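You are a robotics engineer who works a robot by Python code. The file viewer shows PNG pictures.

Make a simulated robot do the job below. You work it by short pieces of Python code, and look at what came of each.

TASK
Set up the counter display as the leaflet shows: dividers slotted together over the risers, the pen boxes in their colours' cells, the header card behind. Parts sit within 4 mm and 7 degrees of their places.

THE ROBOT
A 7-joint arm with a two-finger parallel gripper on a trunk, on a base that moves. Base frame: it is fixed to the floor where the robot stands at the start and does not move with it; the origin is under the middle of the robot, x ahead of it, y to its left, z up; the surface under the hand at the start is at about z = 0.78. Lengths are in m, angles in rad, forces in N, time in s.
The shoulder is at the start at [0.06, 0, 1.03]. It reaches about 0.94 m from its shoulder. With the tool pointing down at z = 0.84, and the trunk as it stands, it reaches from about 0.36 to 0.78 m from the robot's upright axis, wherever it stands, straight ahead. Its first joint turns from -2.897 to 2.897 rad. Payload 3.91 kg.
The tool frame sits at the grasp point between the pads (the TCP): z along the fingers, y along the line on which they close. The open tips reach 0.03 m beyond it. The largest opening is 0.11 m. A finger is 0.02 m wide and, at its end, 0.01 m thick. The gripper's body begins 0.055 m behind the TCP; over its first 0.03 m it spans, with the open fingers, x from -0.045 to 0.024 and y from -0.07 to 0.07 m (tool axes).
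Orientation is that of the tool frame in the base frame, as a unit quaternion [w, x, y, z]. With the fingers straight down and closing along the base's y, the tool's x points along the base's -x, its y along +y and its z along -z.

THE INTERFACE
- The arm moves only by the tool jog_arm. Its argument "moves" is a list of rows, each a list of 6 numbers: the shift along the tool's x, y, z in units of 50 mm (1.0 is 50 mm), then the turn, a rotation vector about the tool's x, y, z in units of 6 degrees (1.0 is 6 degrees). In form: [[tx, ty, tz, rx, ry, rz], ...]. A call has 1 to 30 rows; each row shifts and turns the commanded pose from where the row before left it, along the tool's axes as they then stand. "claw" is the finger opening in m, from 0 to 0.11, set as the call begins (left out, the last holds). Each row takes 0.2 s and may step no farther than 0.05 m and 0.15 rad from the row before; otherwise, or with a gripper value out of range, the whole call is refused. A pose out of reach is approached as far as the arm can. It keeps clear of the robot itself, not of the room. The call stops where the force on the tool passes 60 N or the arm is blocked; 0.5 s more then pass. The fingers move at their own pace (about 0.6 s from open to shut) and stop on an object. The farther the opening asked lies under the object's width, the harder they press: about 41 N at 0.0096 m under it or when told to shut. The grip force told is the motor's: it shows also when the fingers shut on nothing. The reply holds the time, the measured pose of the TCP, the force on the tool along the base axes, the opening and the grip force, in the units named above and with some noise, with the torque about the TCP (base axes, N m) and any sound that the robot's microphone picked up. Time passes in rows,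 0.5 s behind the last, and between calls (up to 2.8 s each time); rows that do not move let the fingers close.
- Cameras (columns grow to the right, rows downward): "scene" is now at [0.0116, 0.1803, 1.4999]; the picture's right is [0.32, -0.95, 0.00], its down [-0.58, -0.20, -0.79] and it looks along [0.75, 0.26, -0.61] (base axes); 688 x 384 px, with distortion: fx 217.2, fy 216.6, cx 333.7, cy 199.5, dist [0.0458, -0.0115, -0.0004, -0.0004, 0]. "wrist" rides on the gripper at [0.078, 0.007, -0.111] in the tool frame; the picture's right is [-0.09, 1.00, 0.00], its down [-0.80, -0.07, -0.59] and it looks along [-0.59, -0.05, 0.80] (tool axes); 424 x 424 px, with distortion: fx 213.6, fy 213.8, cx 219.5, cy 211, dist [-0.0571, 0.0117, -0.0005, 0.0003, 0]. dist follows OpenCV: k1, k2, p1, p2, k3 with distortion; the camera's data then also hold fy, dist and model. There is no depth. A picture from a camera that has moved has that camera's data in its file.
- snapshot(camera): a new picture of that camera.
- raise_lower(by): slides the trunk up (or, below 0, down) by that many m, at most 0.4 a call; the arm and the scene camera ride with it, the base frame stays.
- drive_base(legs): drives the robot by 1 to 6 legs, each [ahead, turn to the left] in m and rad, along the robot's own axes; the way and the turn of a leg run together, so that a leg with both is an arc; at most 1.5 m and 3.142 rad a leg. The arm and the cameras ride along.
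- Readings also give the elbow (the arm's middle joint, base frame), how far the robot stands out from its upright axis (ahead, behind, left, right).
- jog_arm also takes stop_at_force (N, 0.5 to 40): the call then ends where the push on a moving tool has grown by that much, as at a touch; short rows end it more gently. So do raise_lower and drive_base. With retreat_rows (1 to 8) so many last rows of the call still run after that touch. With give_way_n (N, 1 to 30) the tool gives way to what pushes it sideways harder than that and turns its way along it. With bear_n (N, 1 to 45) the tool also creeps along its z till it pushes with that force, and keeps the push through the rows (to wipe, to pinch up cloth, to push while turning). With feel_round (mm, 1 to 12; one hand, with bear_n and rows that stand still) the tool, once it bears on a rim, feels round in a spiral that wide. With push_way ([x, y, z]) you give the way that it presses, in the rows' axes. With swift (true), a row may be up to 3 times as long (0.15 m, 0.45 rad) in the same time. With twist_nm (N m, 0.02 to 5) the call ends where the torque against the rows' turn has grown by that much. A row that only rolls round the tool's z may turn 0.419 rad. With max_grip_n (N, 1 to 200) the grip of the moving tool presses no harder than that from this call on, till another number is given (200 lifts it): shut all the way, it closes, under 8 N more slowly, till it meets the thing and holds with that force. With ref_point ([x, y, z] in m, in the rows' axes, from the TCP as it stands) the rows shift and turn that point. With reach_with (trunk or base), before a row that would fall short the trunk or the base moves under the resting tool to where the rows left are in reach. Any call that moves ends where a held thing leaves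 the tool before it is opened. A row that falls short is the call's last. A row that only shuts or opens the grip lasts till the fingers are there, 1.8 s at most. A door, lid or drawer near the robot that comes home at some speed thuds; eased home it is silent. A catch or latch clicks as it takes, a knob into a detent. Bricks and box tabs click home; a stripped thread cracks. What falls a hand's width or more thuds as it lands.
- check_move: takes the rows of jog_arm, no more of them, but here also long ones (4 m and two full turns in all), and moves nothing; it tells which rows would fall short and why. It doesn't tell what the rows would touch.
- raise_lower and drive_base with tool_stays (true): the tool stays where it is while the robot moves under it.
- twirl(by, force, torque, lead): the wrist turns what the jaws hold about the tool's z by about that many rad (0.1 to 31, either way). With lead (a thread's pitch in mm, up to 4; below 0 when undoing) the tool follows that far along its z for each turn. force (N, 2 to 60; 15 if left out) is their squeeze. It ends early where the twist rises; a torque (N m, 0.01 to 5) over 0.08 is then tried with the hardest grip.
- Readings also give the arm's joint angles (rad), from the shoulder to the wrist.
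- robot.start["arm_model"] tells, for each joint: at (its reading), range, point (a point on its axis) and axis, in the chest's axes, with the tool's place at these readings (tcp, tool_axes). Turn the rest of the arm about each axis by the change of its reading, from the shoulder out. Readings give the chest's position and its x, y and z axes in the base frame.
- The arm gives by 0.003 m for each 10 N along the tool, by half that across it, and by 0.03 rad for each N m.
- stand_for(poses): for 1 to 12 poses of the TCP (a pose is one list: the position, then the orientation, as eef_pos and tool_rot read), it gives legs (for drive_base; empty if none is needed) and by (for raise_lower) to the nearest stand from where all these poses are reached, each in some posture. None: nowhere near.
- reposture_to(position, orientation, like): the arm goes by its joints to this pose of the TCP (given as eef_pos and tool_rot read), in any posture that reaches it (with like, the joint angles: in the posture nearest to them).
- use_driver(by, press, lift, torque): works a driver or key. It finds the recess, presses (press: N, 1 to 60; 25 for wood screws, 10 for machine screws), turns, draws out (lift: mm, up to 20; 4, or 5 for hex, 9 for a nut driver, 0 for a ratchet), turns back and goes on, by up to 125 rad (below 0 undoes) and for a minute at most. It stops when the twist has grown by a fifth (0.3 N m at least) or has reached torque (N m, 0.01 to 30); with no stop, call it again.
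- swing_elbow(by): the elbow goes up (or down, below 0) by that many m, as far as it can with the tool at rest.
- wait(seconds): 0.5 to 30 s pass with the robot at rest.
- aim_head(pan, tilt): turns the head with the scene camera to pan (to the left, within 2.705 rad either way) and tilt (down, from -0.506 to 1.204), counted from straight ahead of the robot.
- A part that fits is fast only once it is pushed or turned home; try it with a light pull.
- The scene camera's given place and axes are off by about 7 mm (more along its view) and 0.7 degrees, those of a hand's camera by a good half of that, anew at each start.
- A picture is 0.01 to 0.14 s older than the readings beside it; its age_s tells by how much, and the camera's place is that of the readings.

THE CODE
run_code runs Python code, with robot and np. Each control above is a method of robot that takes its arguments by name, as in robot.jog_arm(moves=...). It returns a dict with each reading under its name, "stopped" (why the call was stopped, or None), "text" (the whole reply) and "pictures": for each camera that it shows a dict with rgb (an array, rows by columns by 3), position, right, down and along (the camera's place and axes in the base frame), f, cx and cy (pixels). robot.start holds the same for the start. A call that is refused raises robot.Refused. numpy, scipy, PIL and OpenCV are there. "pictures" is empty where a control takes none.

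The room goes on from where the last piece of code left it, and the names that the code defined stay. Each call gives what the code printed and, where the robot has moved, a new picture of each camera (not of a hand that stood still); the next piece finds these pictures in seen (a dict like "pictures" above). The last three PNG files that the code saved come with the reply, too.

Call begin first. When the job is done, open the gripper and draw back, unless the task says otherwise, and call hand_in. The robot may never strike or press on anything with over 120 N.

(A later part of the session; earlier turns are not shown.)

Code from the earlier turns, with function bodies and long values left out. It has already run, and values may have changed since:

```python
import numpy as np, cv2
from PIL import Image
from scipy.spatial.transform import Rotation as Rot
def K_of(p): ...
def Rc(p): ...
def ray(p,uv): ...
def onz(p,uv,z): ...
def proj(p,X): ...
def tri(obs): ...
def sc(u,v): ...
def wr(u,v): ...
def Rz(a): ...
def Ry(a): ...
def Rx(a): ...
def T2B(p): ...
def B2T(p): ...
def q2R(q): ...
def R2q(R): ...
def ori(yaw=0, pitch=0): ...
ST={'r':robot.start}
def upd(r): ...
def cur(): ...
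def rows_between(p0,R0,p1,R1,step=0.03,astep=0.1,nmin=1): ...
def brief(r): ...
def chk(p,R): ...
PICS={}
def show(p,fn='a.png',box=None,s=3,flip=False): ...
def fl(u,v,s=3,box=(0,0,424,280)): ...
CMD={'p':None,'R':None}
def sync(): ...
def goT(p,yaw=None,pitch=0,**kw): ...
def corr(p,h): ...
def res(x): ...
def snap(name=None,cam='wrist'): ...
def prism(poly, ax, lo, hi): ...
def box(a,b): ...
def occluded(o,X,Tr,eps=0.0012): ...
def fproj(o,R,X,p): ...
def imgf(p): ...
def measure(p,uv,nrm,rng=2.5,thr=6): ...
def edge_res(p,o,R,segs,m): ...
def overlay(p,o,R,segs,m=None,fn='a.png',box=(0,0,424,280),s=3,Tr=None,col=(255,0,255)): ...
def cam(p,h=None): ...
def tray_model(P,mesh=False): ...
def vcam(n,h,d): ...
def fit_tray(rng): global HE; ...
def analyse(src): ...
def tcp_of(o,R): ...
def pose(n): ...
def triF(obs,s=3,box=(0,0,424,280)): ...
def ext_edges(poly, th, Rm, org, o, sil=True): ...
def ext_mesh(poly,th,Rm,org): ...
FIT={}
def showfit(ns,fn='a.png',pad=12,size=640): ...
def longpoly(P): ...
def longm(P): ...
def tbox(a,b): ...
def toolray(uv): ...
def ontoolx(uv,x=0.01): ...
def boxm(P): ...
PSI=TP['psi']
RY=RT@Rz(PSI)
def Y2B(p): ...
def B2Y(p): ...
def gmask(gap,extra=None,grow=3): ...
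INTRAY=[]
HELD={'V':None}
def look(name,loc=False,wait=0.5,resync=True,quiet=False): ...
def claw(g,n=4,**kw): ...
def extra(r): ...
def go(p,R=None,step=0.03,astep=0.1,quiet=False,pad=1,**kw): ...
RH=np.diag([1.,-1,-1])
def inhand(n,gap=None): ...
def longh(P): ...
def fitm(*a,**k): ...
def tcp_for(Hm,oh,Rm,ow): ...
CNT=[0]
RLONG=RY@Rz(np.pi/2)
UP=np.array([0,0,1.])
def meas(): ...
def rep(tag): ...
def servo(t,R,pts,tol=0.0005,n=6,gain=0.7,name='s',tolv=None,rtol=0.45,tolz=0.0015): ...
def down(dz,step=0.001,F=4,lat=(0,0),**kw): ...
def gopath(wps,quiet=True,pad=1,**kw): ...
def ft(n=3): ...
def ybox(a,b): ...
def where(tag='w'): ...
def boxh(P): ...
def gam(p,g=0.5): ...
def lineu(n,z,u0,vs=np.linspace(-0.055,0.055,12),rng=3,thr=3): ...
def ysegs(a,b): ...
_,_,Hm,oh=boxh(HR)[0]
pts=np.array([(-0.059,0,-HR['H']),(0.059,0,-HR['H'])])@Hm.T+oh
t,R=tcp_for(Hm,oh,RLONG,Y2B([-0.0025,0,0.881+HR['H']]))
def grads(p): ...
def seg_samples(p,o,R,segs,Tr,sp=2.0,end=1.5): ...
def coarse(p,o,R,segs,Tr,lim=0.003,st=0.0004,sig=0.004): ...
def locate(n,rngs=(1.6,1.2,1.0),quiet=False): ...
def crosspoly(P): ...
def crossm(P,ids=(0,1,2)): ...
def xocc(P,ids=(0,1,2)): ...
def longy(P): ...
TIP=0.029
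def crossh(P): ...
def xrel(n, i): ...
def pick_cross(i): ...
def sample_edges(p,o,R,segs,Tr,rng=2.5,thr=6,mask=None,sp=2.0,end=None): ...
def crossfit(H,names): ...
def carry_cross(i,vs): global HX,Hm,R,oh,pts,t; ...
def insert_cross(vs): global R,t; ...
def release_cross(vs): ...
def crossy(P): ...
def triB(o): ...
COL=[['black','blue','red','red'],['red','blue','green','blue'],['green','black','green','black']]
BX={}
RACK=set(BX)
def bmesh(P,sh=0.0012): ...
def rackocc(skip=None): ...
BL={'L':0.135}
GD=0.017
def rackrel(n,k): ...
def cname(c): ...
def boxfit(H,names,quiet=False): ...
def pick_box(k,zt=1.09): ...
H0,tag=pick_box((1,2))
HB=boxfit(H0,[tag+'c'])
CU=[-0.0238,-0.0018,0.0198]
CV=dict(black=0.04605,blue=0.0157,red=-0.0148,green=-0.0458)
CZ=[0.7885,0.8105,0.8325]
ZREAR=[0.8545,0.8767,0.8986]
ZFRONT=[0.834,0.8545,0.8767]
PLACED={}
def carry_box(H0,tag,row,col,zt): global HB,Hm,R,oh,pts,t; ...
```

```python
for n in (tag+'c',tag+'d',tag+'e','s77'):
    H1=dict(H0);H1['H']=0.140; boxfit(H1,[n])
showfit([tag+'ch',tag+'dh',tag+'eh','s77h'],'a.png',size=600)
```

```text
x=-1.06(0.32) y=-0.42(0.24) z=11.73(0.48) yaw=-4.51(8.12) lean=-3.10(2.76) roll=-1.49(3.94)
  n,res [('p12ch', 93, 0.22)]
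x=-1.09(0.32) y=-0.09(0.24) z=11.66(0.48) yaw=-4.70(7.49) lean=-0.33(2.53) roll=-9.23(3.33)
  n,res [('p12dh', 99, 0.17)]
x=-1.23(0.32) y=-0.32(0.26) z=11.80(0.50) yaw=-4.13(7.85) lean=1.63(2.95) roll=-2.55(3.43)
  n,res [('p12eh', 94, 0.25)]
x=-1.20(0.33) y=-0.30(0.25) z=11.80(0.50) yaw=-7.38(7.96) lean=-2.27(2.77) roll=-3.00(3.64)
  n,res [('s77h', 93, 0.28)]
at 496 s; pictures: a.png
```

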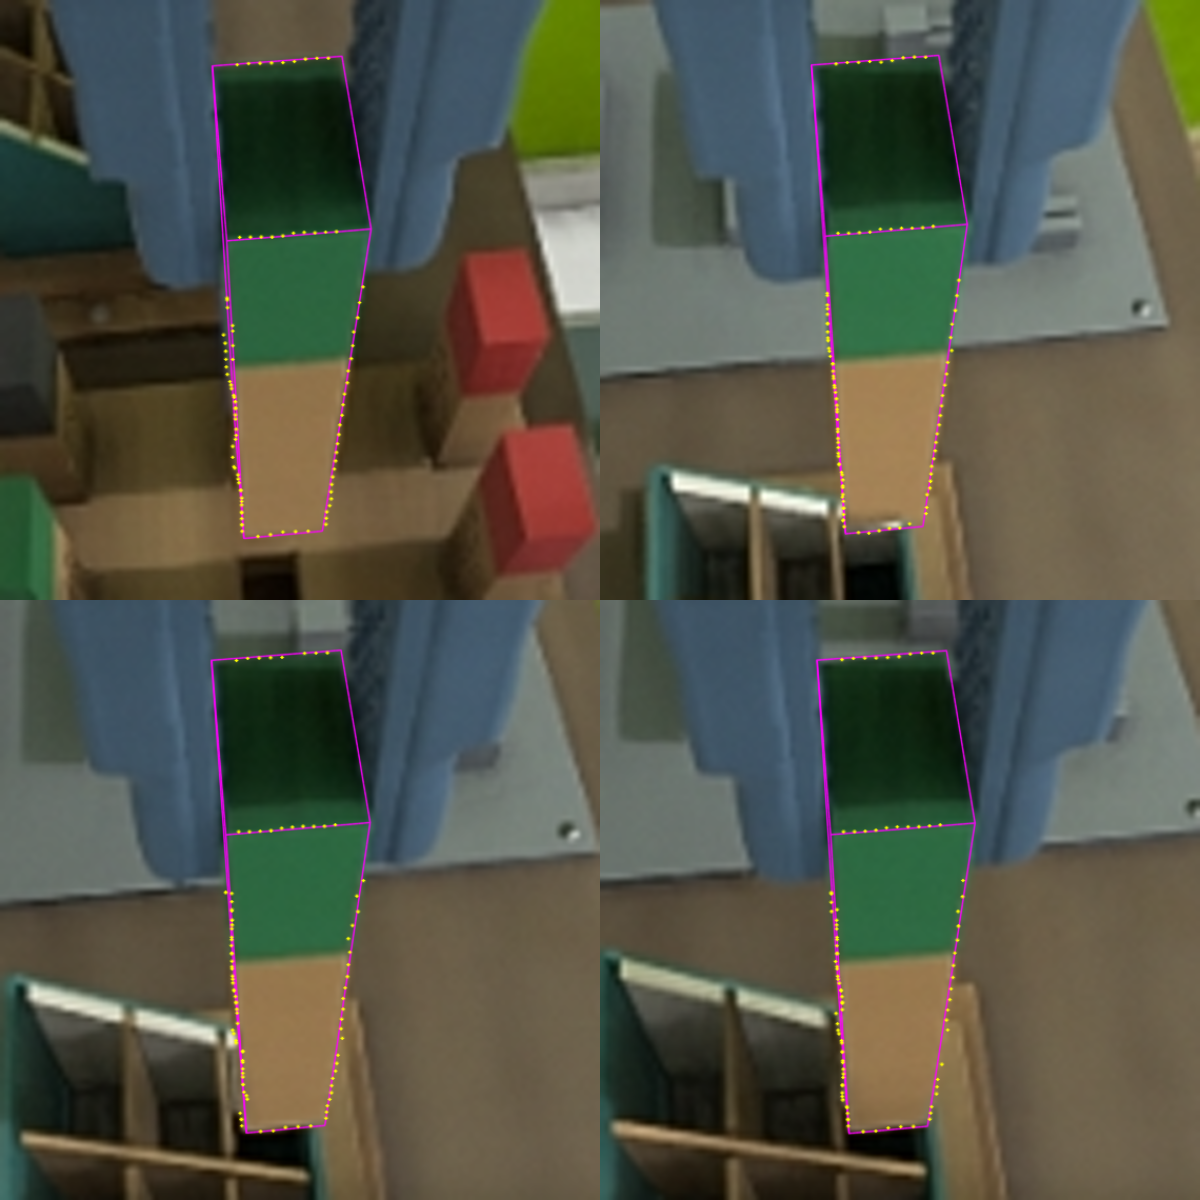

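```python
def boxfit(H,names,quiet=False):
    H=dict(H); H['th']=0.0178
    return fitm(boxh,H,['x','y','z','yaw','lean','roll','th'],[inhand(n) for n in names],dpose=False,sil=False,rngs=(2,1.3,1.0),prior=dict(x=0.0007,z=0.0006,roll=0.01,lean=0.01,yaw=0.01,y=0.0005,th=0.0005),quiet=quiet)
def align_box(H0,names,row,col):
    global HB,Hm,oh,pts,t,R
    L=BL['L']; H1=dict(H0);H1['H']=L; HB=boxfit(H1,names); _,_,Hm,oh=boxh(HB)[0]; pts=np.array([(0,0,-L)])@Hm.T+oh
    t,R=tcp_for(Hm,oh,RLONG,Y2B([CU[row]-(0.0002 if row<2 else 0),CV[col],ZREAR[row]+0.006+L]))
    return servo(t,R,pts,rtol=0.45,tol=0.00058,tolz=0.002)
def insert_box(row,col):
    X=where(); z=X[0,2]
    r=down(z-(ZREAR[row]-0.004 if row<2 else ZFRONT[row]+0.004),step=0.0012,F=2.5)
    if r['stopped']: where(); return False
    X=where(); z=X[0,2]; eu=CU[row]-X[0,0]; ev=CV[col]-X[0,1]
    r=down(z-(ZFRONT[row]-0.005),step=0.0015,F=2.5,lat=(0.7*eu*(abs(eu)>0.0005),0.7*ev*(abs(ev)>0.0005)))
    if r['stopped']: where(); return False
    r=down(ZFRONT[row]-0.005-CZ[row]-0.008,step=0.003,F=4)
    if r['stopped']: where(); return False
    r=down(0.014,step=0.0008,F=2.5); X=where()
    return bool(r['stopped']) and abs(X[0,2]-CZ[row])<0.003
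nm=align_box(H0,['s75','s76','s77'],0,'green')
ok=insert_box(0,'green'); print(ok); show(ST['last'],'a.png',flip=True,box=(110,0,330,250),s=4)
```

```text
x=-1.46(0.28) y=-0.24(0.18) z=12.21(0.44) yaw=-9.18(6.25) lean=1.33(2.13) roll=-3.14(2.04) th=18.07(0.16)
  n,res [('s75h', 92, 0.3), ('s76h', 91, 0.28), ('s77h', 95, 0.26)]
s78 e mm [[-0.04, -1.81, 0.04]] rot deg [-0.07  0.27 -0.36] n 276
s79 e mm [[0.06, 0.38, -0.28]] rot deg [-0.08  0.25 -0.4 ] n 281
  pts [[-23.9, -45.4, 860.2]] nest [-0.44  0.24 -0.55]
t 499.7 Y [ -23.   -43.6 1001.5] F [ 0.1  0.2 -0.4] M [ 0.01 -0.01 -0.02] gap 0.0169 
  pts [[-24.4, -45.0, 850.1]] nest [-0.42 -0.01 -0.94]
t 501.5 Y [-23.4 -43.4 994.9] F [ 0.1 -0.5 -0.3] M [-0.03  0.01  0.01] gap 0.0169 ['stopped in row 7: the force on the tool changed by as much a']
  pts [[-25.1, -45.2, 843.6]] nest [-0.44  0.27 -0.67]
False
at 502 s; pictures: scene, wrist, a.png
```

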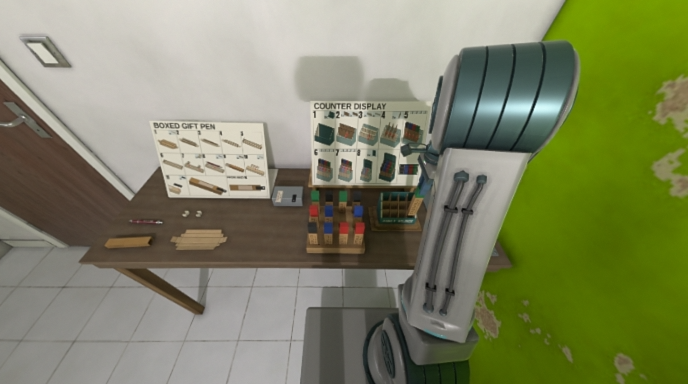

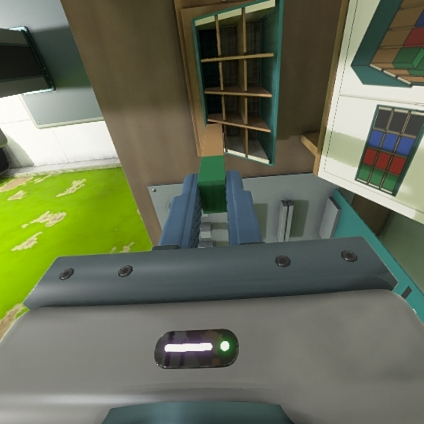

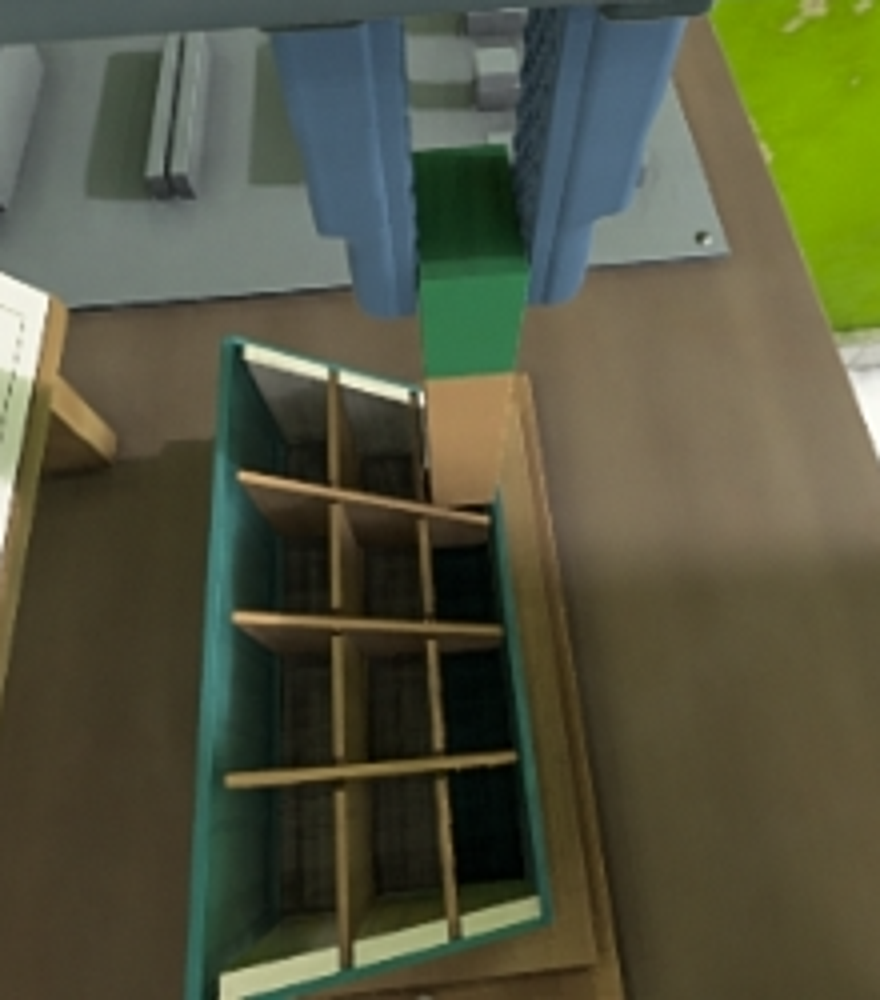

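```python
nm=[k for k in PICS if PICS[k] is ST['last']][0]
H1=dict(HB); H2=boxfit(H1,[nm])
bx=(185,105,245,165)
Image.fromarray(np.hstack([cv2.resize(PICS[k]['rgb'][bx[1]:bx[3],bx[0]:bx[2]][::-1,::-1],None,fx=9,fy=9,interpolation=cv2.INTER_CUBIC) for k in('s79','w81',nm)])).save('a.png')
ft(2)
gopath([(CMD['p']-0.002*UP,CMD['R'],0.0007)],pad=2,quiet=False); ft(3); where()
```

```text
x=-1.57(0.32) y=-0.46(0.26) z=12.33(0.50) yaw=-8.65(8.02) lean=-1.34(2.92) roll=-2.93(3.39) th=18.03(0.27)
  n,res [('w82h', 97, 0.26)]
  F [-0.05 -0.21 -0.36] M [ 0.001  0.016 -0.005]
t 503.7 Y [-25.7 -44.3 993.3] F [ 0.3 -0.1 -0.6] M [0.01 0.01 0.  ] gap 0.0169 
  F [-0.12 -0.03 -0.08] M [-0.006 -0.005 -0.003]
  pts [[-24.8, -46.1, 841.1]] nest [-0.38  0.35 -0.84]
at 505 s; pictures: scene, wrist, a.png
```

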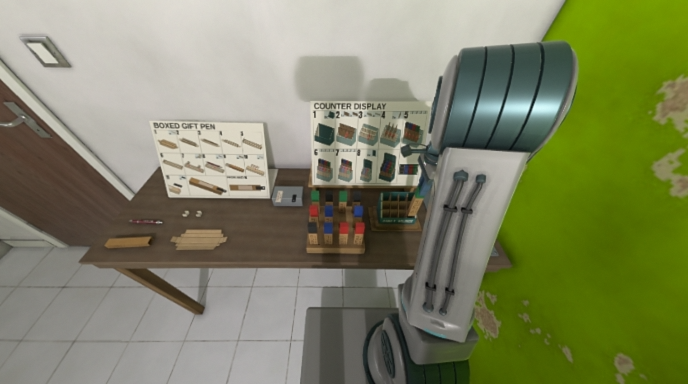

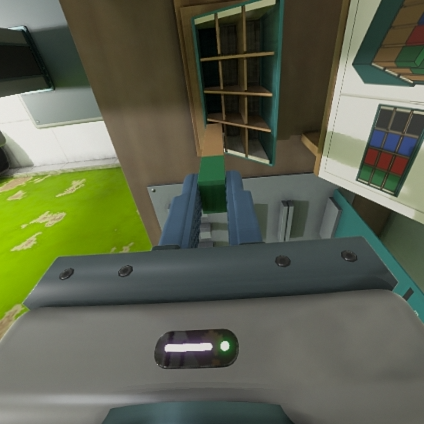

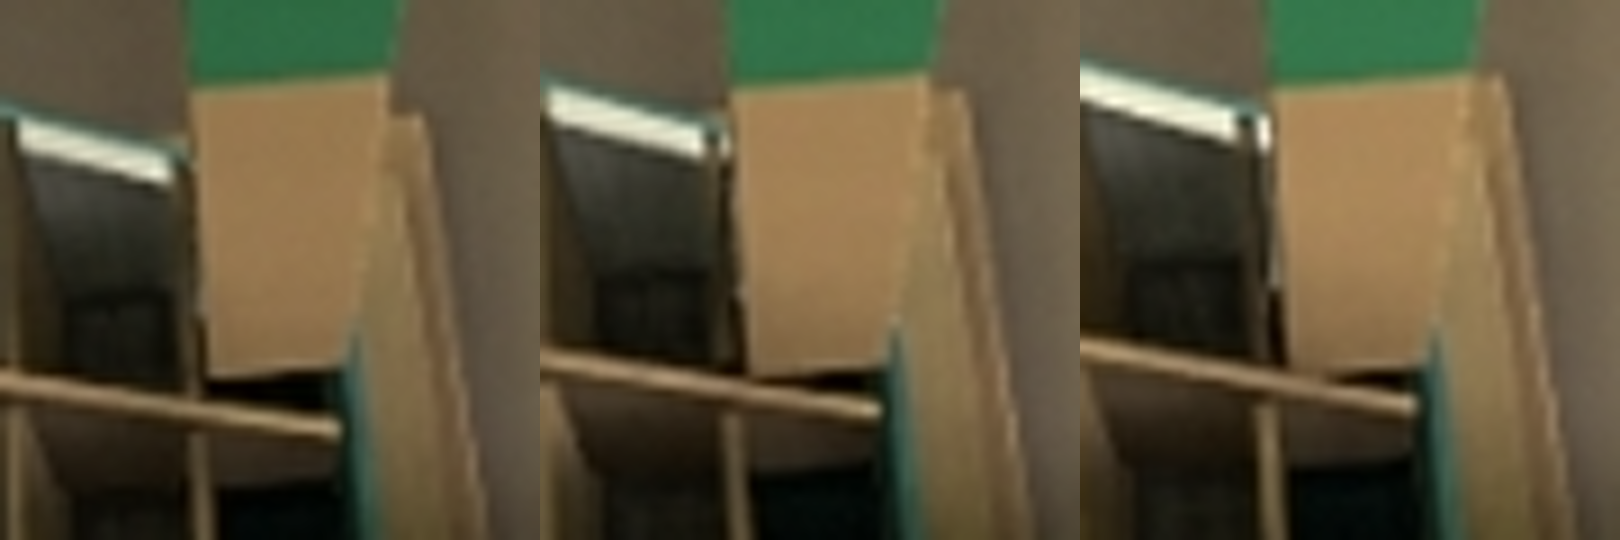

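```python
def insert_box(row,col):
    stops=0
    for it in range(14):
        X=where(); z=X[0,2]; eu=CU[row]-X[0,0]; ev=CV[col]-X[0,1]
        lat=(0.7*eu*(abs(eu)>0.0005),0.7*ev*(abs(ev)>0.0005))
        if max(abs(eu),abs(ev))>0.003: return False
        if any(lat) and z>ZFRONT[row]+0.003: gopath([(CMD['p']+RY@[lat[0],lat[1],0],CMD['R'],0.001)],pad=1); lat=(0,0)
        if z>ZREAR[row]-0.001 and row<2: r=down(z-(ZREAR[row]-0.005),step=0.0012,F=3,lat=lat)
        elif row==2 and z>0.890: r=down(z-0.885,step=0.0012,F=3,lat=lat)
        elif z>ZFRONT[row]-0.002: r=down(z-(ZFRONT[row]-0.006),step=0.0013,F=3,lat=lat)
        elif z>CZ[row]+0.014: r=down(z-CZ[row]-0.009,step=0.003,F=4,lat=lat)
        else:
            r=down(z-CZ[row]+0.006,step=0.0008,F=3)
            if r['stopped']:
                X=where()
                if X[0,2]<CZ[row]+0.004: return True
        if r['stopped']:
            stops+=1; gopath([(CMD['p']-0.0015*UP,CMD['R'],0.0007)],pad=2); F,M=ft(2)
            if np.linalg.norm(F)>1.2 or stops>2: where(); return False
    return False
ok=insert_box(0,'green'); print(ok); show(ST['last'],'a.png',flip=True,box=(110,0,330,250),s=4)
```

```text
pts [[-24.8, -46.1, 841.2]] nest [-0.38  0.35 -0.87]
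t 508.7 Y [-24.  -44.1 982.1] F [-0.2 -0.2  0.1] M [ 0.02 -0.01  0.02] gap 0.0169 
  pts [[-24.2, -46.3, 829.4]] nest [-0.55  0.26 -0.55]
t 511.7 Y [-23.8 -44.8 947.9] F [ 0.4  0.  -0.3] M [0.   0.01 0.02] gap 0.0169 
  pts [[-24.6, -46.0, 796.8]] nest [-0.52  0.23 -0.51]
t 515.9 Y [-22.9 -44.4 935.5] F [ 0.2 -0.3  0. ] M [-0.05 -0.02  0.03] gap 0.0169 ['stopped in row 19: the force on the tool changed by as much ']
  pts [[-24.2, -46.1, 783.2]] nest [-0.55  0.4   0.02]
True
at 516 s; pictures: scene, wrist, a.png
```

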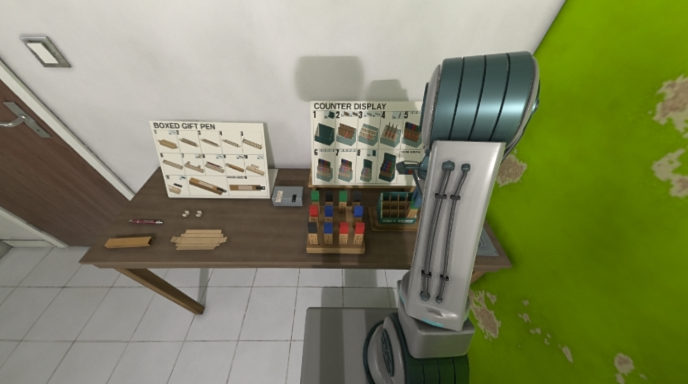

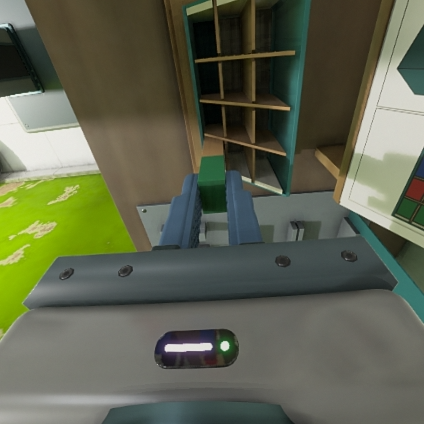

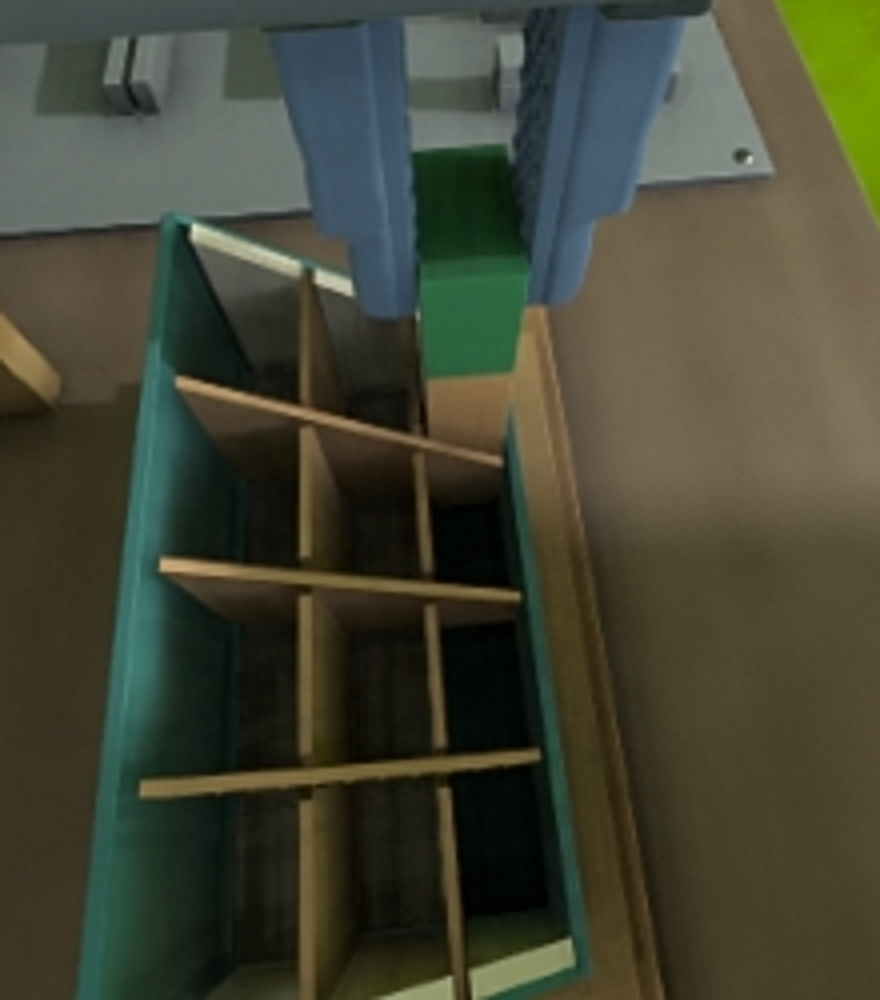

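```python
gopath([(CMD['p']-0.0015*UP,CMD['R'],0.0007)],pad=2); F,M=ft(2); X=where()
BL['L']=0.135
def release_box(row,col):
    claw(0.026,n=4); HELD['V']=None
    gopath([(CMD['p']+0.022*UP,CMD['R'],0.004),(CMD['p']+0.05*UP,CMD['R'],0.015)])
    PLACED[row,col]=True
    INTRAY.append(ybox((CU[row]-0.0095,CV[col]-0.014,CZ[row]),(CU[row]+0.0095,CV[col]+0.014,CZ[row]+0.136)))
    CNT[0]+=1; nm='y%d'%CNT[0]; p=look(nm,loc=True,quiet=True)
    def m(P): return [([(-.01325,-0.06),(.01325,-0.06),(.01325,0),(-.01325,0)],0.0178,RLONG@Rz(P['yaw']),Y2B([P['u'],P['v'],P['z']]))]
    Q=fitm(m,dict(u=CU[row],v=CV[col],z=CZ[row]+0.135,yaw=0),['u','v','z'],[nm],rngs=(3,2,1.2),dpose=False,sil=False,prior=dict(u=0.002,v=0.002,z=0.002),occ=lambda P:np.concatenate(INTRAY[:-1]),quiet=True)
    print('  placed',row,col,'top at',np.round([Q['u']*1e3,Q['v']*1e3,Q['z']*1e3],1),'want',np.round([CU[row]*1e3,CV[col]*1e3,(CZ[row]+.135)*1e3],1)); PLACED[row,col]=Q
    return nm
if F[2]>1.5:
    gopath([(CMD['p']+0.001*UP,CMD['R'],0.001)])
    nm=release_box(0,'green'); showfit([nm],'a.png',size=700,pad=40)
```

```text
F [-0.22  0.34  5.36] M [-0.04   0.022 -0.04 ]
  pts [[-24.2, -46.1, 783.2]] nest [-0.55  0.39  0.03]
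claw 0.026 gap 0.0257 gf 0.0 F [0.1 0.  0.5] None []
  placed 0 green top at [-23.4 -44.9 923.7] want [-23.8 -45.8 923.5]
at 523 s; pictures: scene, wrist, a.png
```

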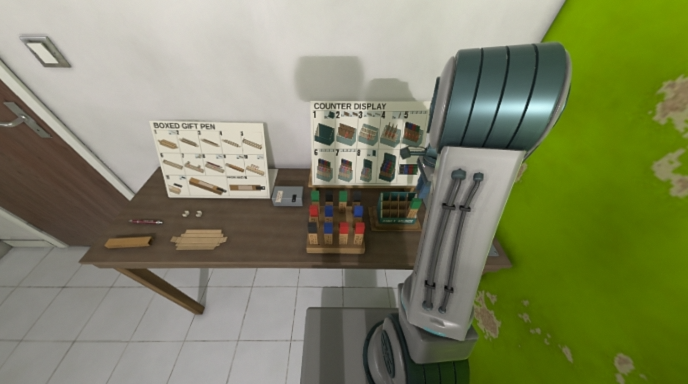

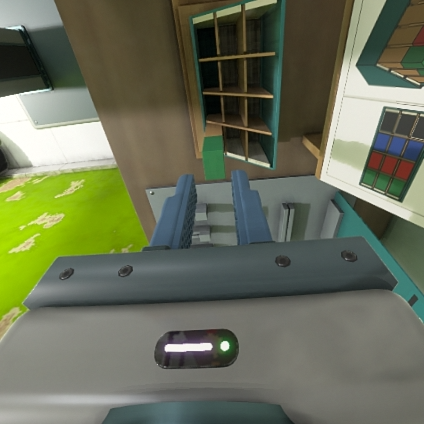

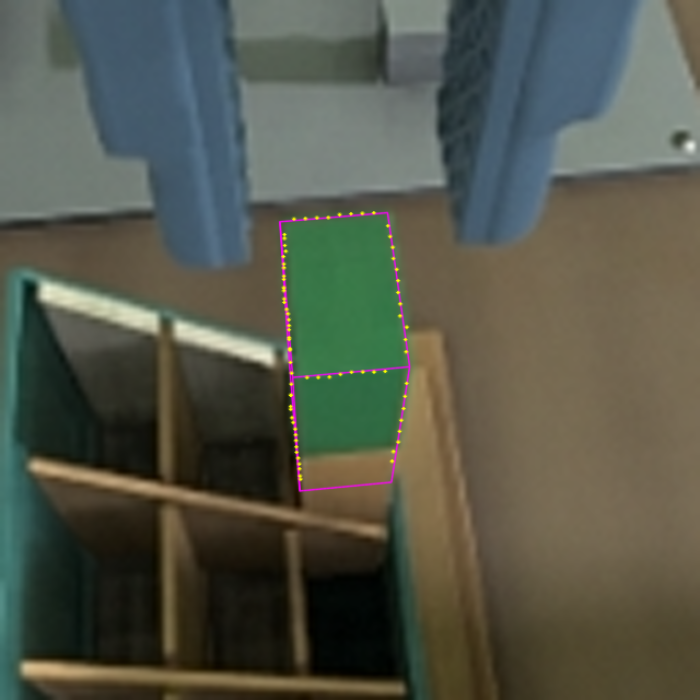

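```python
def carry_box(H0,tag,row,col,zt):
    global HB,Hm,oh,pts,t,R
    H0=dict(H0); H0['H']=BL['L']; HB=boxfit(H0,[tag+'c'],quiet=True)
    if abs(HB['roll']-H0['roll'])>0.02: HB=H0
    _,_,Hm,oh=boxh(HB)[0]
    HELD['V']=[ext_edges(*boxh(HB)[0],None).reshape(-1,3)]
    L=BL['L']; u,v=CU[row],CV[col]
    offv=0.003 if col!='green' else 0.0; offu=0.003 if row else 0
    t1,R=tcp_for(Hm,oh,RLONG,Y2B([u+offu,v+offv,zt-oh[2]]))
    t2,R=tcp_for(Hm,oh,RLONG,Y2B([u+offu*0.6,v+offv,max(ZREAR[row]+0.012,0.0)+L]))
    gopath([(t1,R,0.03)],pad=2)
    look(tag+'d',loc=True,quiet=True)
    gopath([(t1,R,0.01)],pad=0)
    r=gopath([(t2,R,0.005)],stop_at_force=3.5,pad=2); assert not r['stopped']
    p=look(tag+'e',loc=True,resync=False,quiet=True)
    HB=boxfit(H0,[tag+'e'],quiet=True); _,_,Hm,oh=boxh(HB)[0]
    pts=np.array([(0,0,-L)])@Hm.T+oh
    tm,Rm=p['tcp']; t,R=tcp_for(Hm,oh,RLONG,Y2B([u,v,ZREAR[row]+0.006+L]))
    e=(Rm@pts[0]+tm)-(R@pts[0]+t)
    r=gopath([(CMD['p']-e,CMD['R'],0.003)],stop_at_force=3.5,pad=2); assert not r['stopped']
    look(tag+'f',loc=True,resync=False,quiet=True,wait=0)
    nm=align_box(H0,[tag+'e',tag+'f'],row,col)
    showfit([tag+'fh',nm],'a.png',size=700)
H0,tag=pick_box((0,3)); carry_box(H0,tag,0,'red',1.09)
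```

```text
rack shift [ 1.29 -0.16  0.34] own [-0.14 -0.27] n 95
  colour red [120.  41.  35.]
  rack shift [0.98 0.47 0.99] own [ 0.22 -0.16] n 119
  top in tool [-0.14  0.17 11.35]
claw 0.0 gap 0.0169 gf 15.5 F [ 0.1  0.1 -0. ] None []
  prior roll -6.9
x=-1.06(0.32) y=-0.07(0.20) z=11.53(0.48) yaw=-5.45(6.19) lean=3.15(2.04) roll=-4.10(2.52) th=17.88(0.17)
  n,res [('p03eh', 97, 0.18), ('p03fh', 97, 0.14)]
s90 e mm [[-0.11, -0.75, -0.52]] rot deg [-0.24 -0.09  0.34] n 280
s91 e mm [[-0.11, 0.43, -0.51]] rot deg [-0.16 -0.16  0.31] n 278
at 544 s; pictures: scene, wrist, a.png
```

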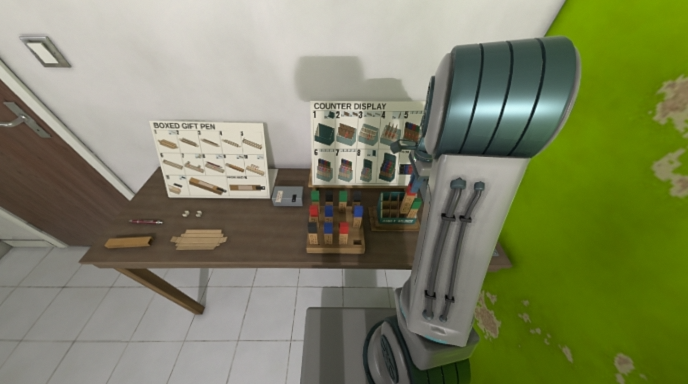

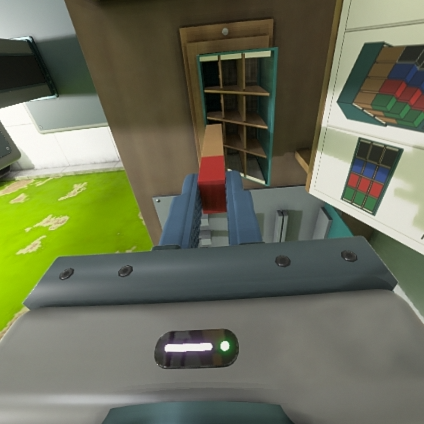

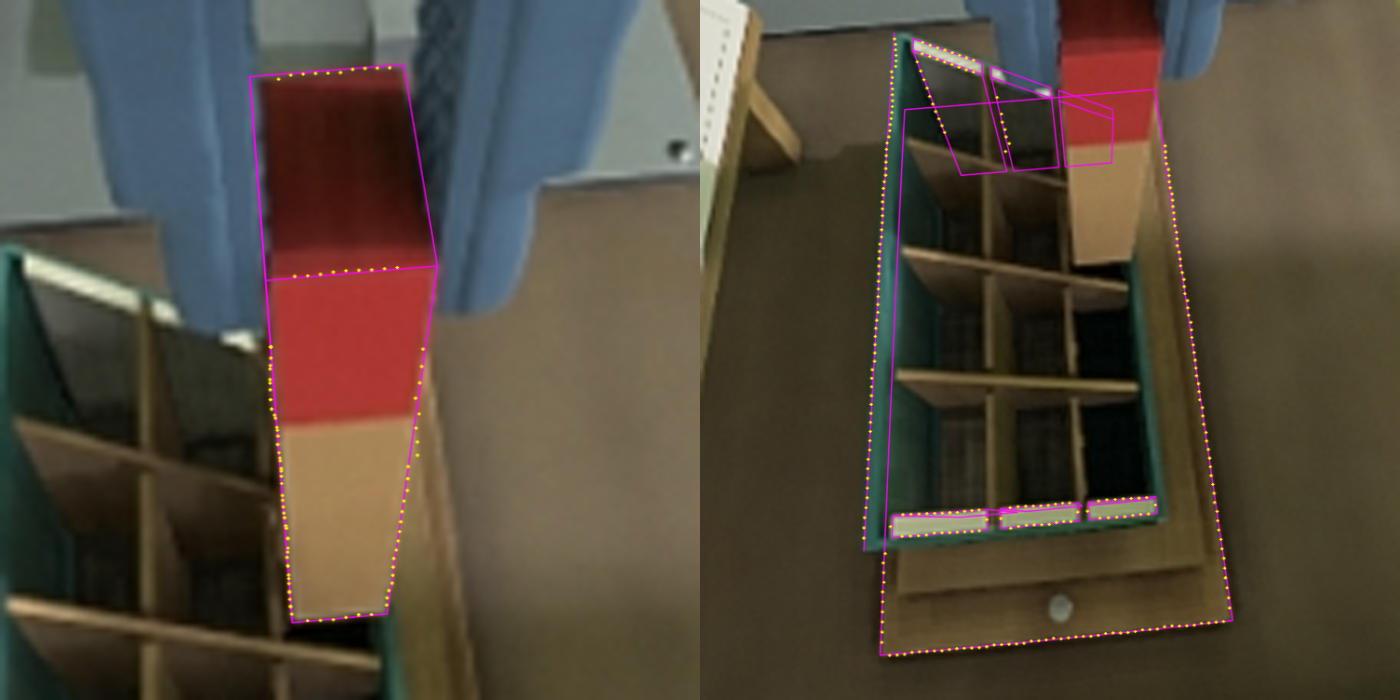

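```python
def finish_box(row,col):
    ok=insert_box(row,col); print('seated',ok)
    if ok:
        nm=release_box(row,col); show(PICS[nm],'b.png',flip=True,box=(110,0,330,250),s=3)
    else: show(ST['last'],'b.png',flip=True,box=(110,0,330,250),s=4)
    return ok
if finish_box(0,'red'):
    H0,tag=pick_box((1,3)); carry_box(H0,tag,0,'blue',1.09)
```

```text
pts [[-24.1, -14.4, 860.0]] nest [-0.29  0.54  0.07]
t 546.5 Y [-25.6 -11.7 996.5] F [-0.4 -0.1 -0. ] M [-0.   -0.01  0.01] gap 0.0169 
  pts [[-24.8, -14.0, 850.0]] nest [-0.42  0.43  0.36]
t 551.2 Y [-24.  -15.1 973.5] F [-0.3  0.2 -0.7] M [-0.02  0.02 -0.03] gap 0.0169 
  pts [[-23.4, -15.4, 827.6]] nest [-0.31  0.46 -0.49]
t 554.2 Y [-24.  -14.4 944. ] F [ 0.1 -0.3 -0.2] M [ 0.   -0.02 -0.02] gap 0.0169 
  pts [[-24.0, -15.6, 797.7]] nest [-0.44  0.43 -0.18]
t 557.4 Y [-23.4 -14.6 935.9] F [ 0.3  0.2 -0.3] M [ 0.01 -0.01  0.  ] gap 0.0169 ['stopped in row 13: the force on the tool changed by as much ']
  pts [[-23.6, -15.4, 789.6]] nest [-0.38  0.38  0.5 ]
seated True
claw 0.026 gap 0.0258 gf 0.0 F [ 0.2  0.2 -0.1] None []
  placed 0 red top at [-23.4 -15.6 923.6] want [-23.8 -14.8 923.5]
  rack shift [0.89 0.54 0.92] own [-0.03 -0.18] n 79
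  colour blue [ 43.  59. 113.]
  rack shift [0.19 0.49 0.17] own [ 0.08 -0.13] n 135
  top in tool [-0.09 -1.82 12.12]
  rack shift [ 0.14 -0.02 -0.56] own [ 0.12 -0.07] n 131
  top in tool [-0.01 -0.76 11.96]
claw 0.0 gap 0.0167 gf 12.4 F [-0.4 -0.   0. ] None []
  prior roll -7.7
x=-0.06(0.29) y=-0.05(0.20) z=12.45(0.47) yaw=-6.40(9.29) lean=4.34(2.38) roll=-2.14(2.39) th=17.94(0.17)
  n,res [('p13eh', 72, 0.13), ('p13fh', 72, 0.12)]
s98 e mm [[-0.05, 0.77, -0.7]] rot deg [0.12 0.15 0.18] n 219
s99 e mm [[0.09, -0.25, -0.4]] rot deg [0.21 0.07 0.22] n 219
at 583 s; pictures: scene, wrist, b.png, a.png
```

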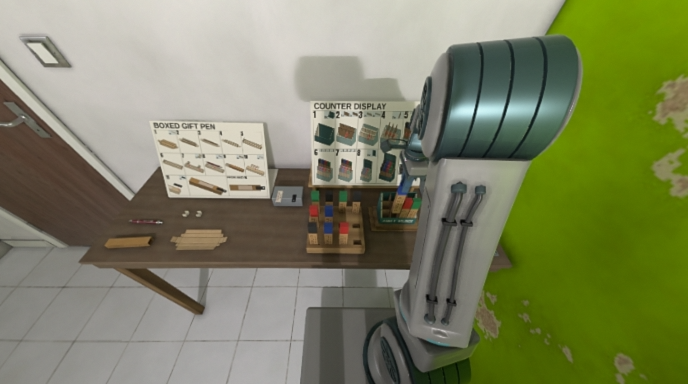

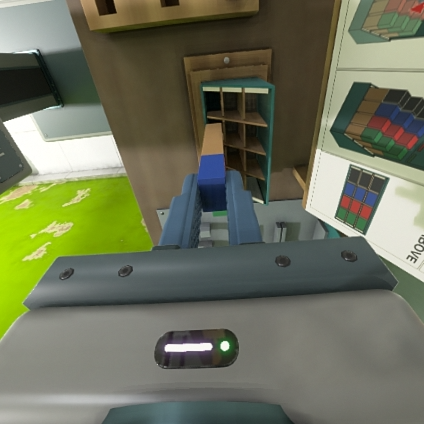

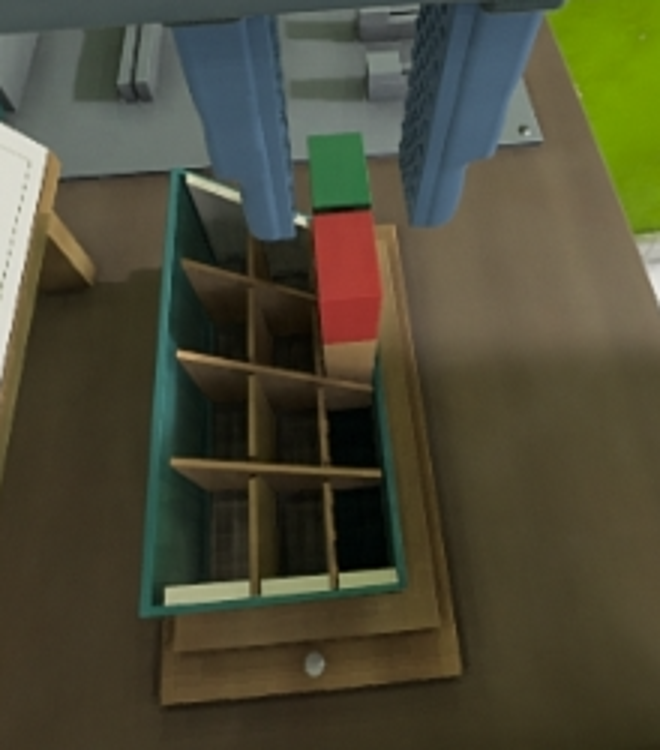

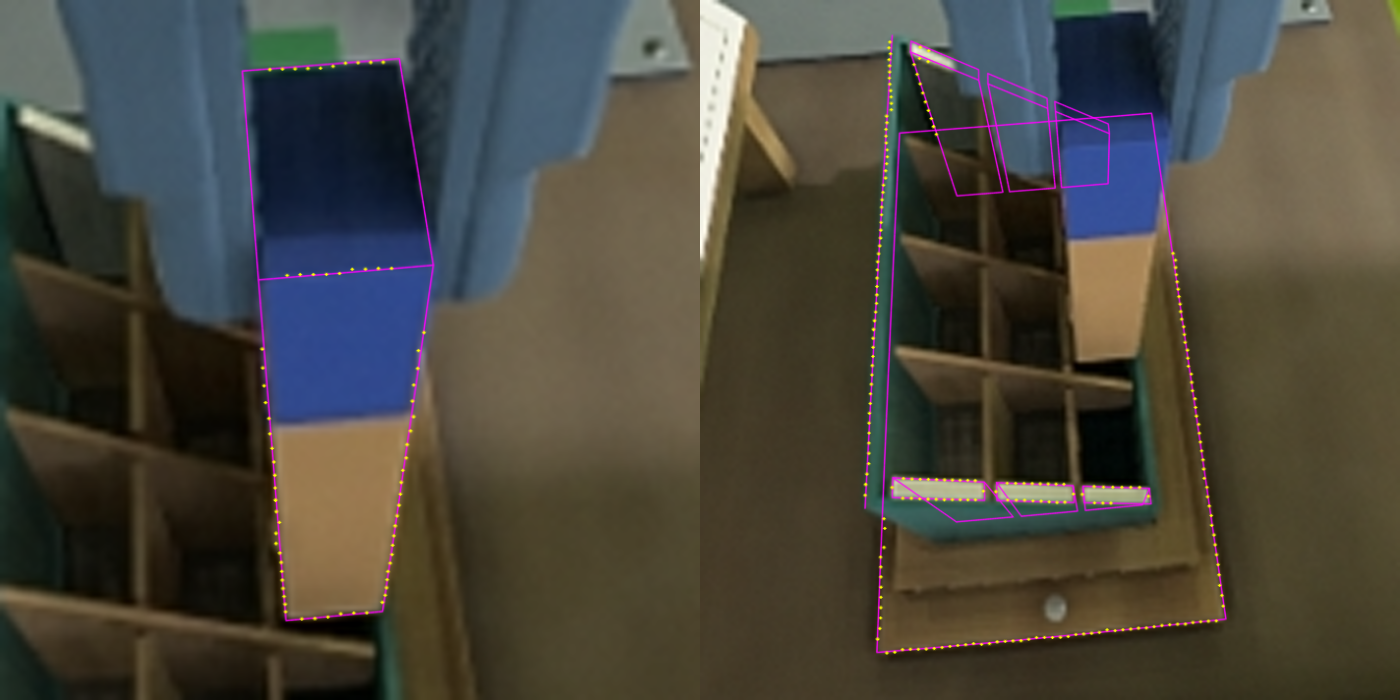

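```python
if finish_box(0,'blue'):
    H0,tag=pick_box((2,3)); carry_box(H0,tag,0,'black',1.09)
```

```text
pts [[-23.9, 15.4, 860.1]] nest [-0.18  0.45  0.34]
t 585.1 Y [-24.   14.5 997.4] F [ 0.1  0.1 -0.4] M [ 0.02 -0.01  0.  ] gap 0.0167 
  pts [[-24.0, 15.5, 849.3]] nest [-0.19  0.37  0.4 ]
t 589.3 Y [-23.8  13.1 973.6] F [ 0.  -0.1 -0.5] M [ 0.01  0.01 -0.01] gap 0.0167 
  pts [[-23.6, 14.8, 827.7]] nest [-0.32  0.45  0.62]
t 592.3 Y [-24.8  13.1 945.2] F [-0.1 -0.4 -0.4] M [-0.   -0.01 -0.01] gap 0.0167 
  pts [[-23.8, 15.3, 797.1]] nest [-0.17  0.38  0.79]
t 595.9 Y [-23.1  14.7 934.3] F [0.4 0.  1. ] M [ 0.01 -0.02  0.  ] gap 0.0167 ['stopped in row 15: the force on the tool changed by as much ']
  pts [[-23.5, 15.9, 787.9]] nest [-0.36  0.41  0.51]
seated True
claw 0.026 gap 0.0259 gf 0.0 F [-0.1  0.   0.2] None []
  placed 0 blue top at [-23.   16.2 924. ] want [-23.8  15.7 923.5]
  rack shift [ 1.09 -0.18 -0.14] own [0.06 0.11] n 69
  colour black [41. 40. 34.]
  rack shift [ 0.38  0.34 -0.92] own [-0.13  0.27] n 107
  top in tool [ 0.74 -0.55 13.43]
claw 0.0 gap 0.017 gf 15.0 F [-0.  -0.  -0.1] None []
  prior roll -5.9
x=0.05(0.29) y=-0.14(0.21) z=13.53(0.46) yaw=-5.89(9.20) lean=7.14(2.47) roll=-7.11(2.39) th=17.77(0.17)
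  n,res [('p23eh', 72, 0.11), ('p23fh', 71, 0.12)]
s106 e mm [[-0.38, 0.32, -0.03]] rot deg [-0.   -0.26 -0.26] n 187
at 619 s; pictures: scene, wrist, b.png, a.png
```

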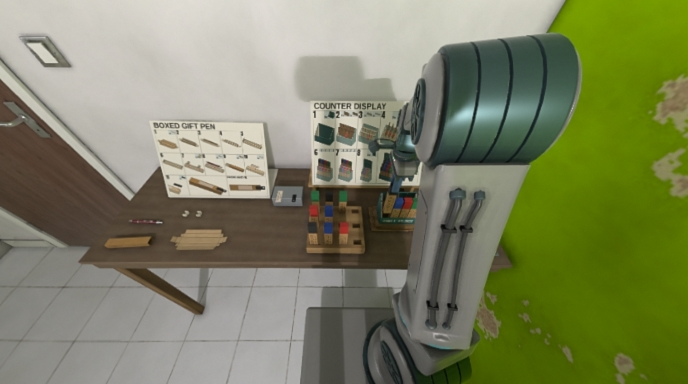

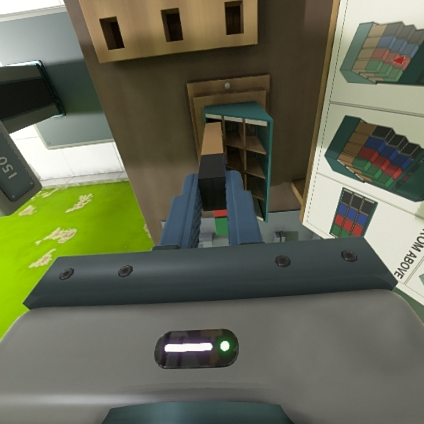

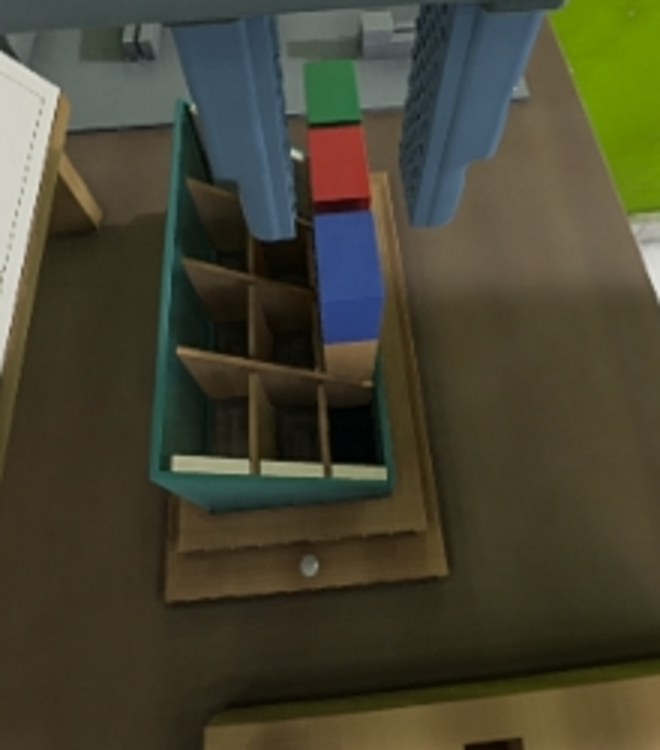

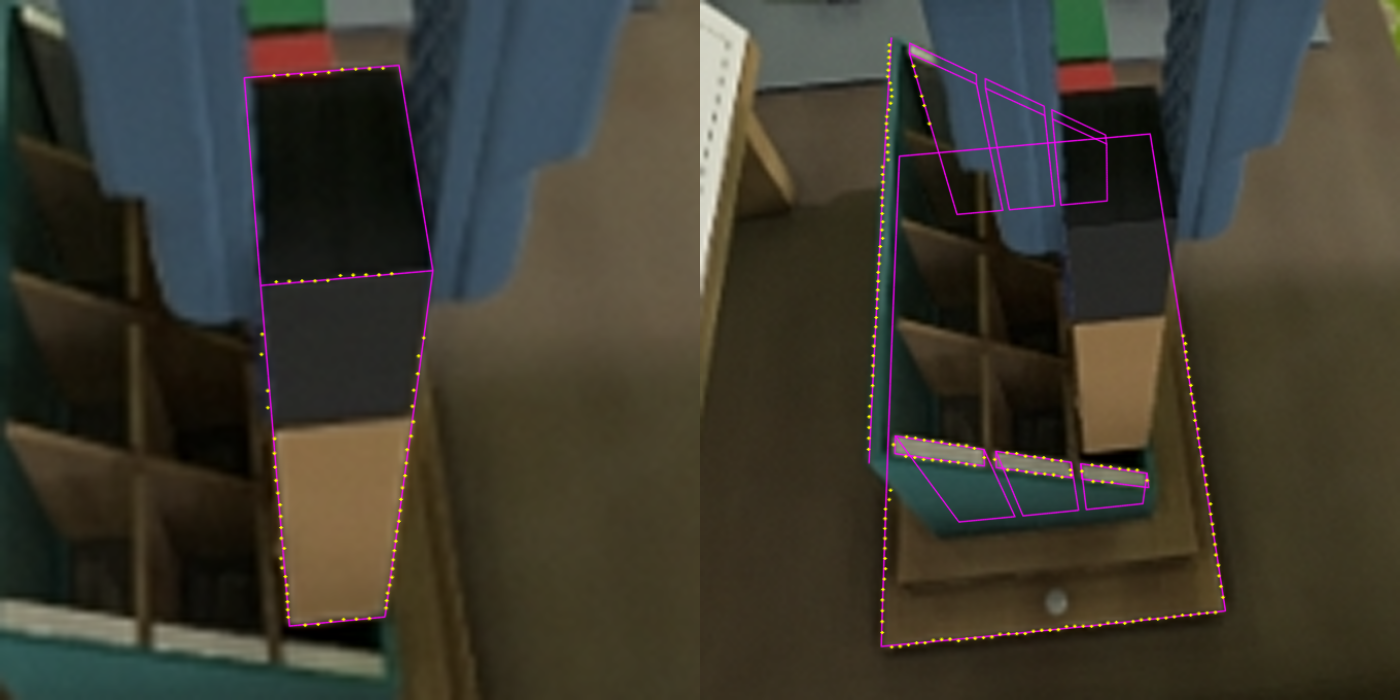

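```python
if finish_box(0,'black'):
    H0,tag=pick_box((2,2),zt=1.11); carry_box(H0,tag,1,'green',1.11)
```

```text
pts [[-24.4, 46.4, 860.5]] nest [-0.1   0.36  0.45]
t 622.1 Y [-24.7  47.2 998.3] F [ 0.2 -0.1 -0.6] M [ 0.    0.   -0.01] gap 0.017 
  pts [[-24.1, 46.7, 849.7]] nest [-0.26  0.35  0.46]
t 626.8 Y [-24.8  45.3 975.4] F [-0.2 -0.1 -0.2] M [ 0.02 -0.01 -0.05] gap 0.017 
  pts [[-23.6, 45.7, 827.6]] nest [-0.27  0.34  1.1 ]
t 629.8 Y [-24.1  44.1 947. ] F [ 0.3  0.  -0.2] M [0.02 0.02 0.01] gap 0.017 
  pts [[-22.8, 45.3, 798.6]] nest [-0.23  0.34  1.25]
t 633.4 Y [-23.9  43.3 937.6] F [-0.3  0.7  0.4] M [0.01 0.01 0.01] gap 0.0168 ['stopped in row 15: the force on the tool changed by as much ']
  pts [[-23.1, 45.5, 788.2]] nest [-0.23  0.22  1.13]
seated True
claw 0.026 gap 0.0262 gf 0.0 F [ 0.1 -0.1  0.2] None []
  placed 0 black top at [-22.6  45.4 923.9] want [-23.8  46.  923.5]
  rack shift [ 0.61  1.44 -0.32] own [ 0.42 -0.16] n 65
  colour green [40. 77. 48.]
  rack shift [0.71 1.1  0.11] own [ 0.53 -0.21] n 112
  top in tool [ 0.29 -0.97 11.42]
claw 0.0 gap 0.017 gf 13.1 F [-0.2  0.1 -0. ] None []
  prior roll 7.1
x=-0.38(0.30) y=-0.35(0.18) z=11.54(0.47) yaw=-8.26(6.14) lean=4.33(1.99) roll=0.59(2.42) th=17.79(0.16)
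  n,res [('p22eh', 95, 0.12), ('p22fh', 96, 0.15)]
s113 e mm [[0.33, -0.23, 0.1]] rot deg [0.25 0.13 0.16] n 227
at 658 s; pictures: scene, wrist, b.png, a.png
```

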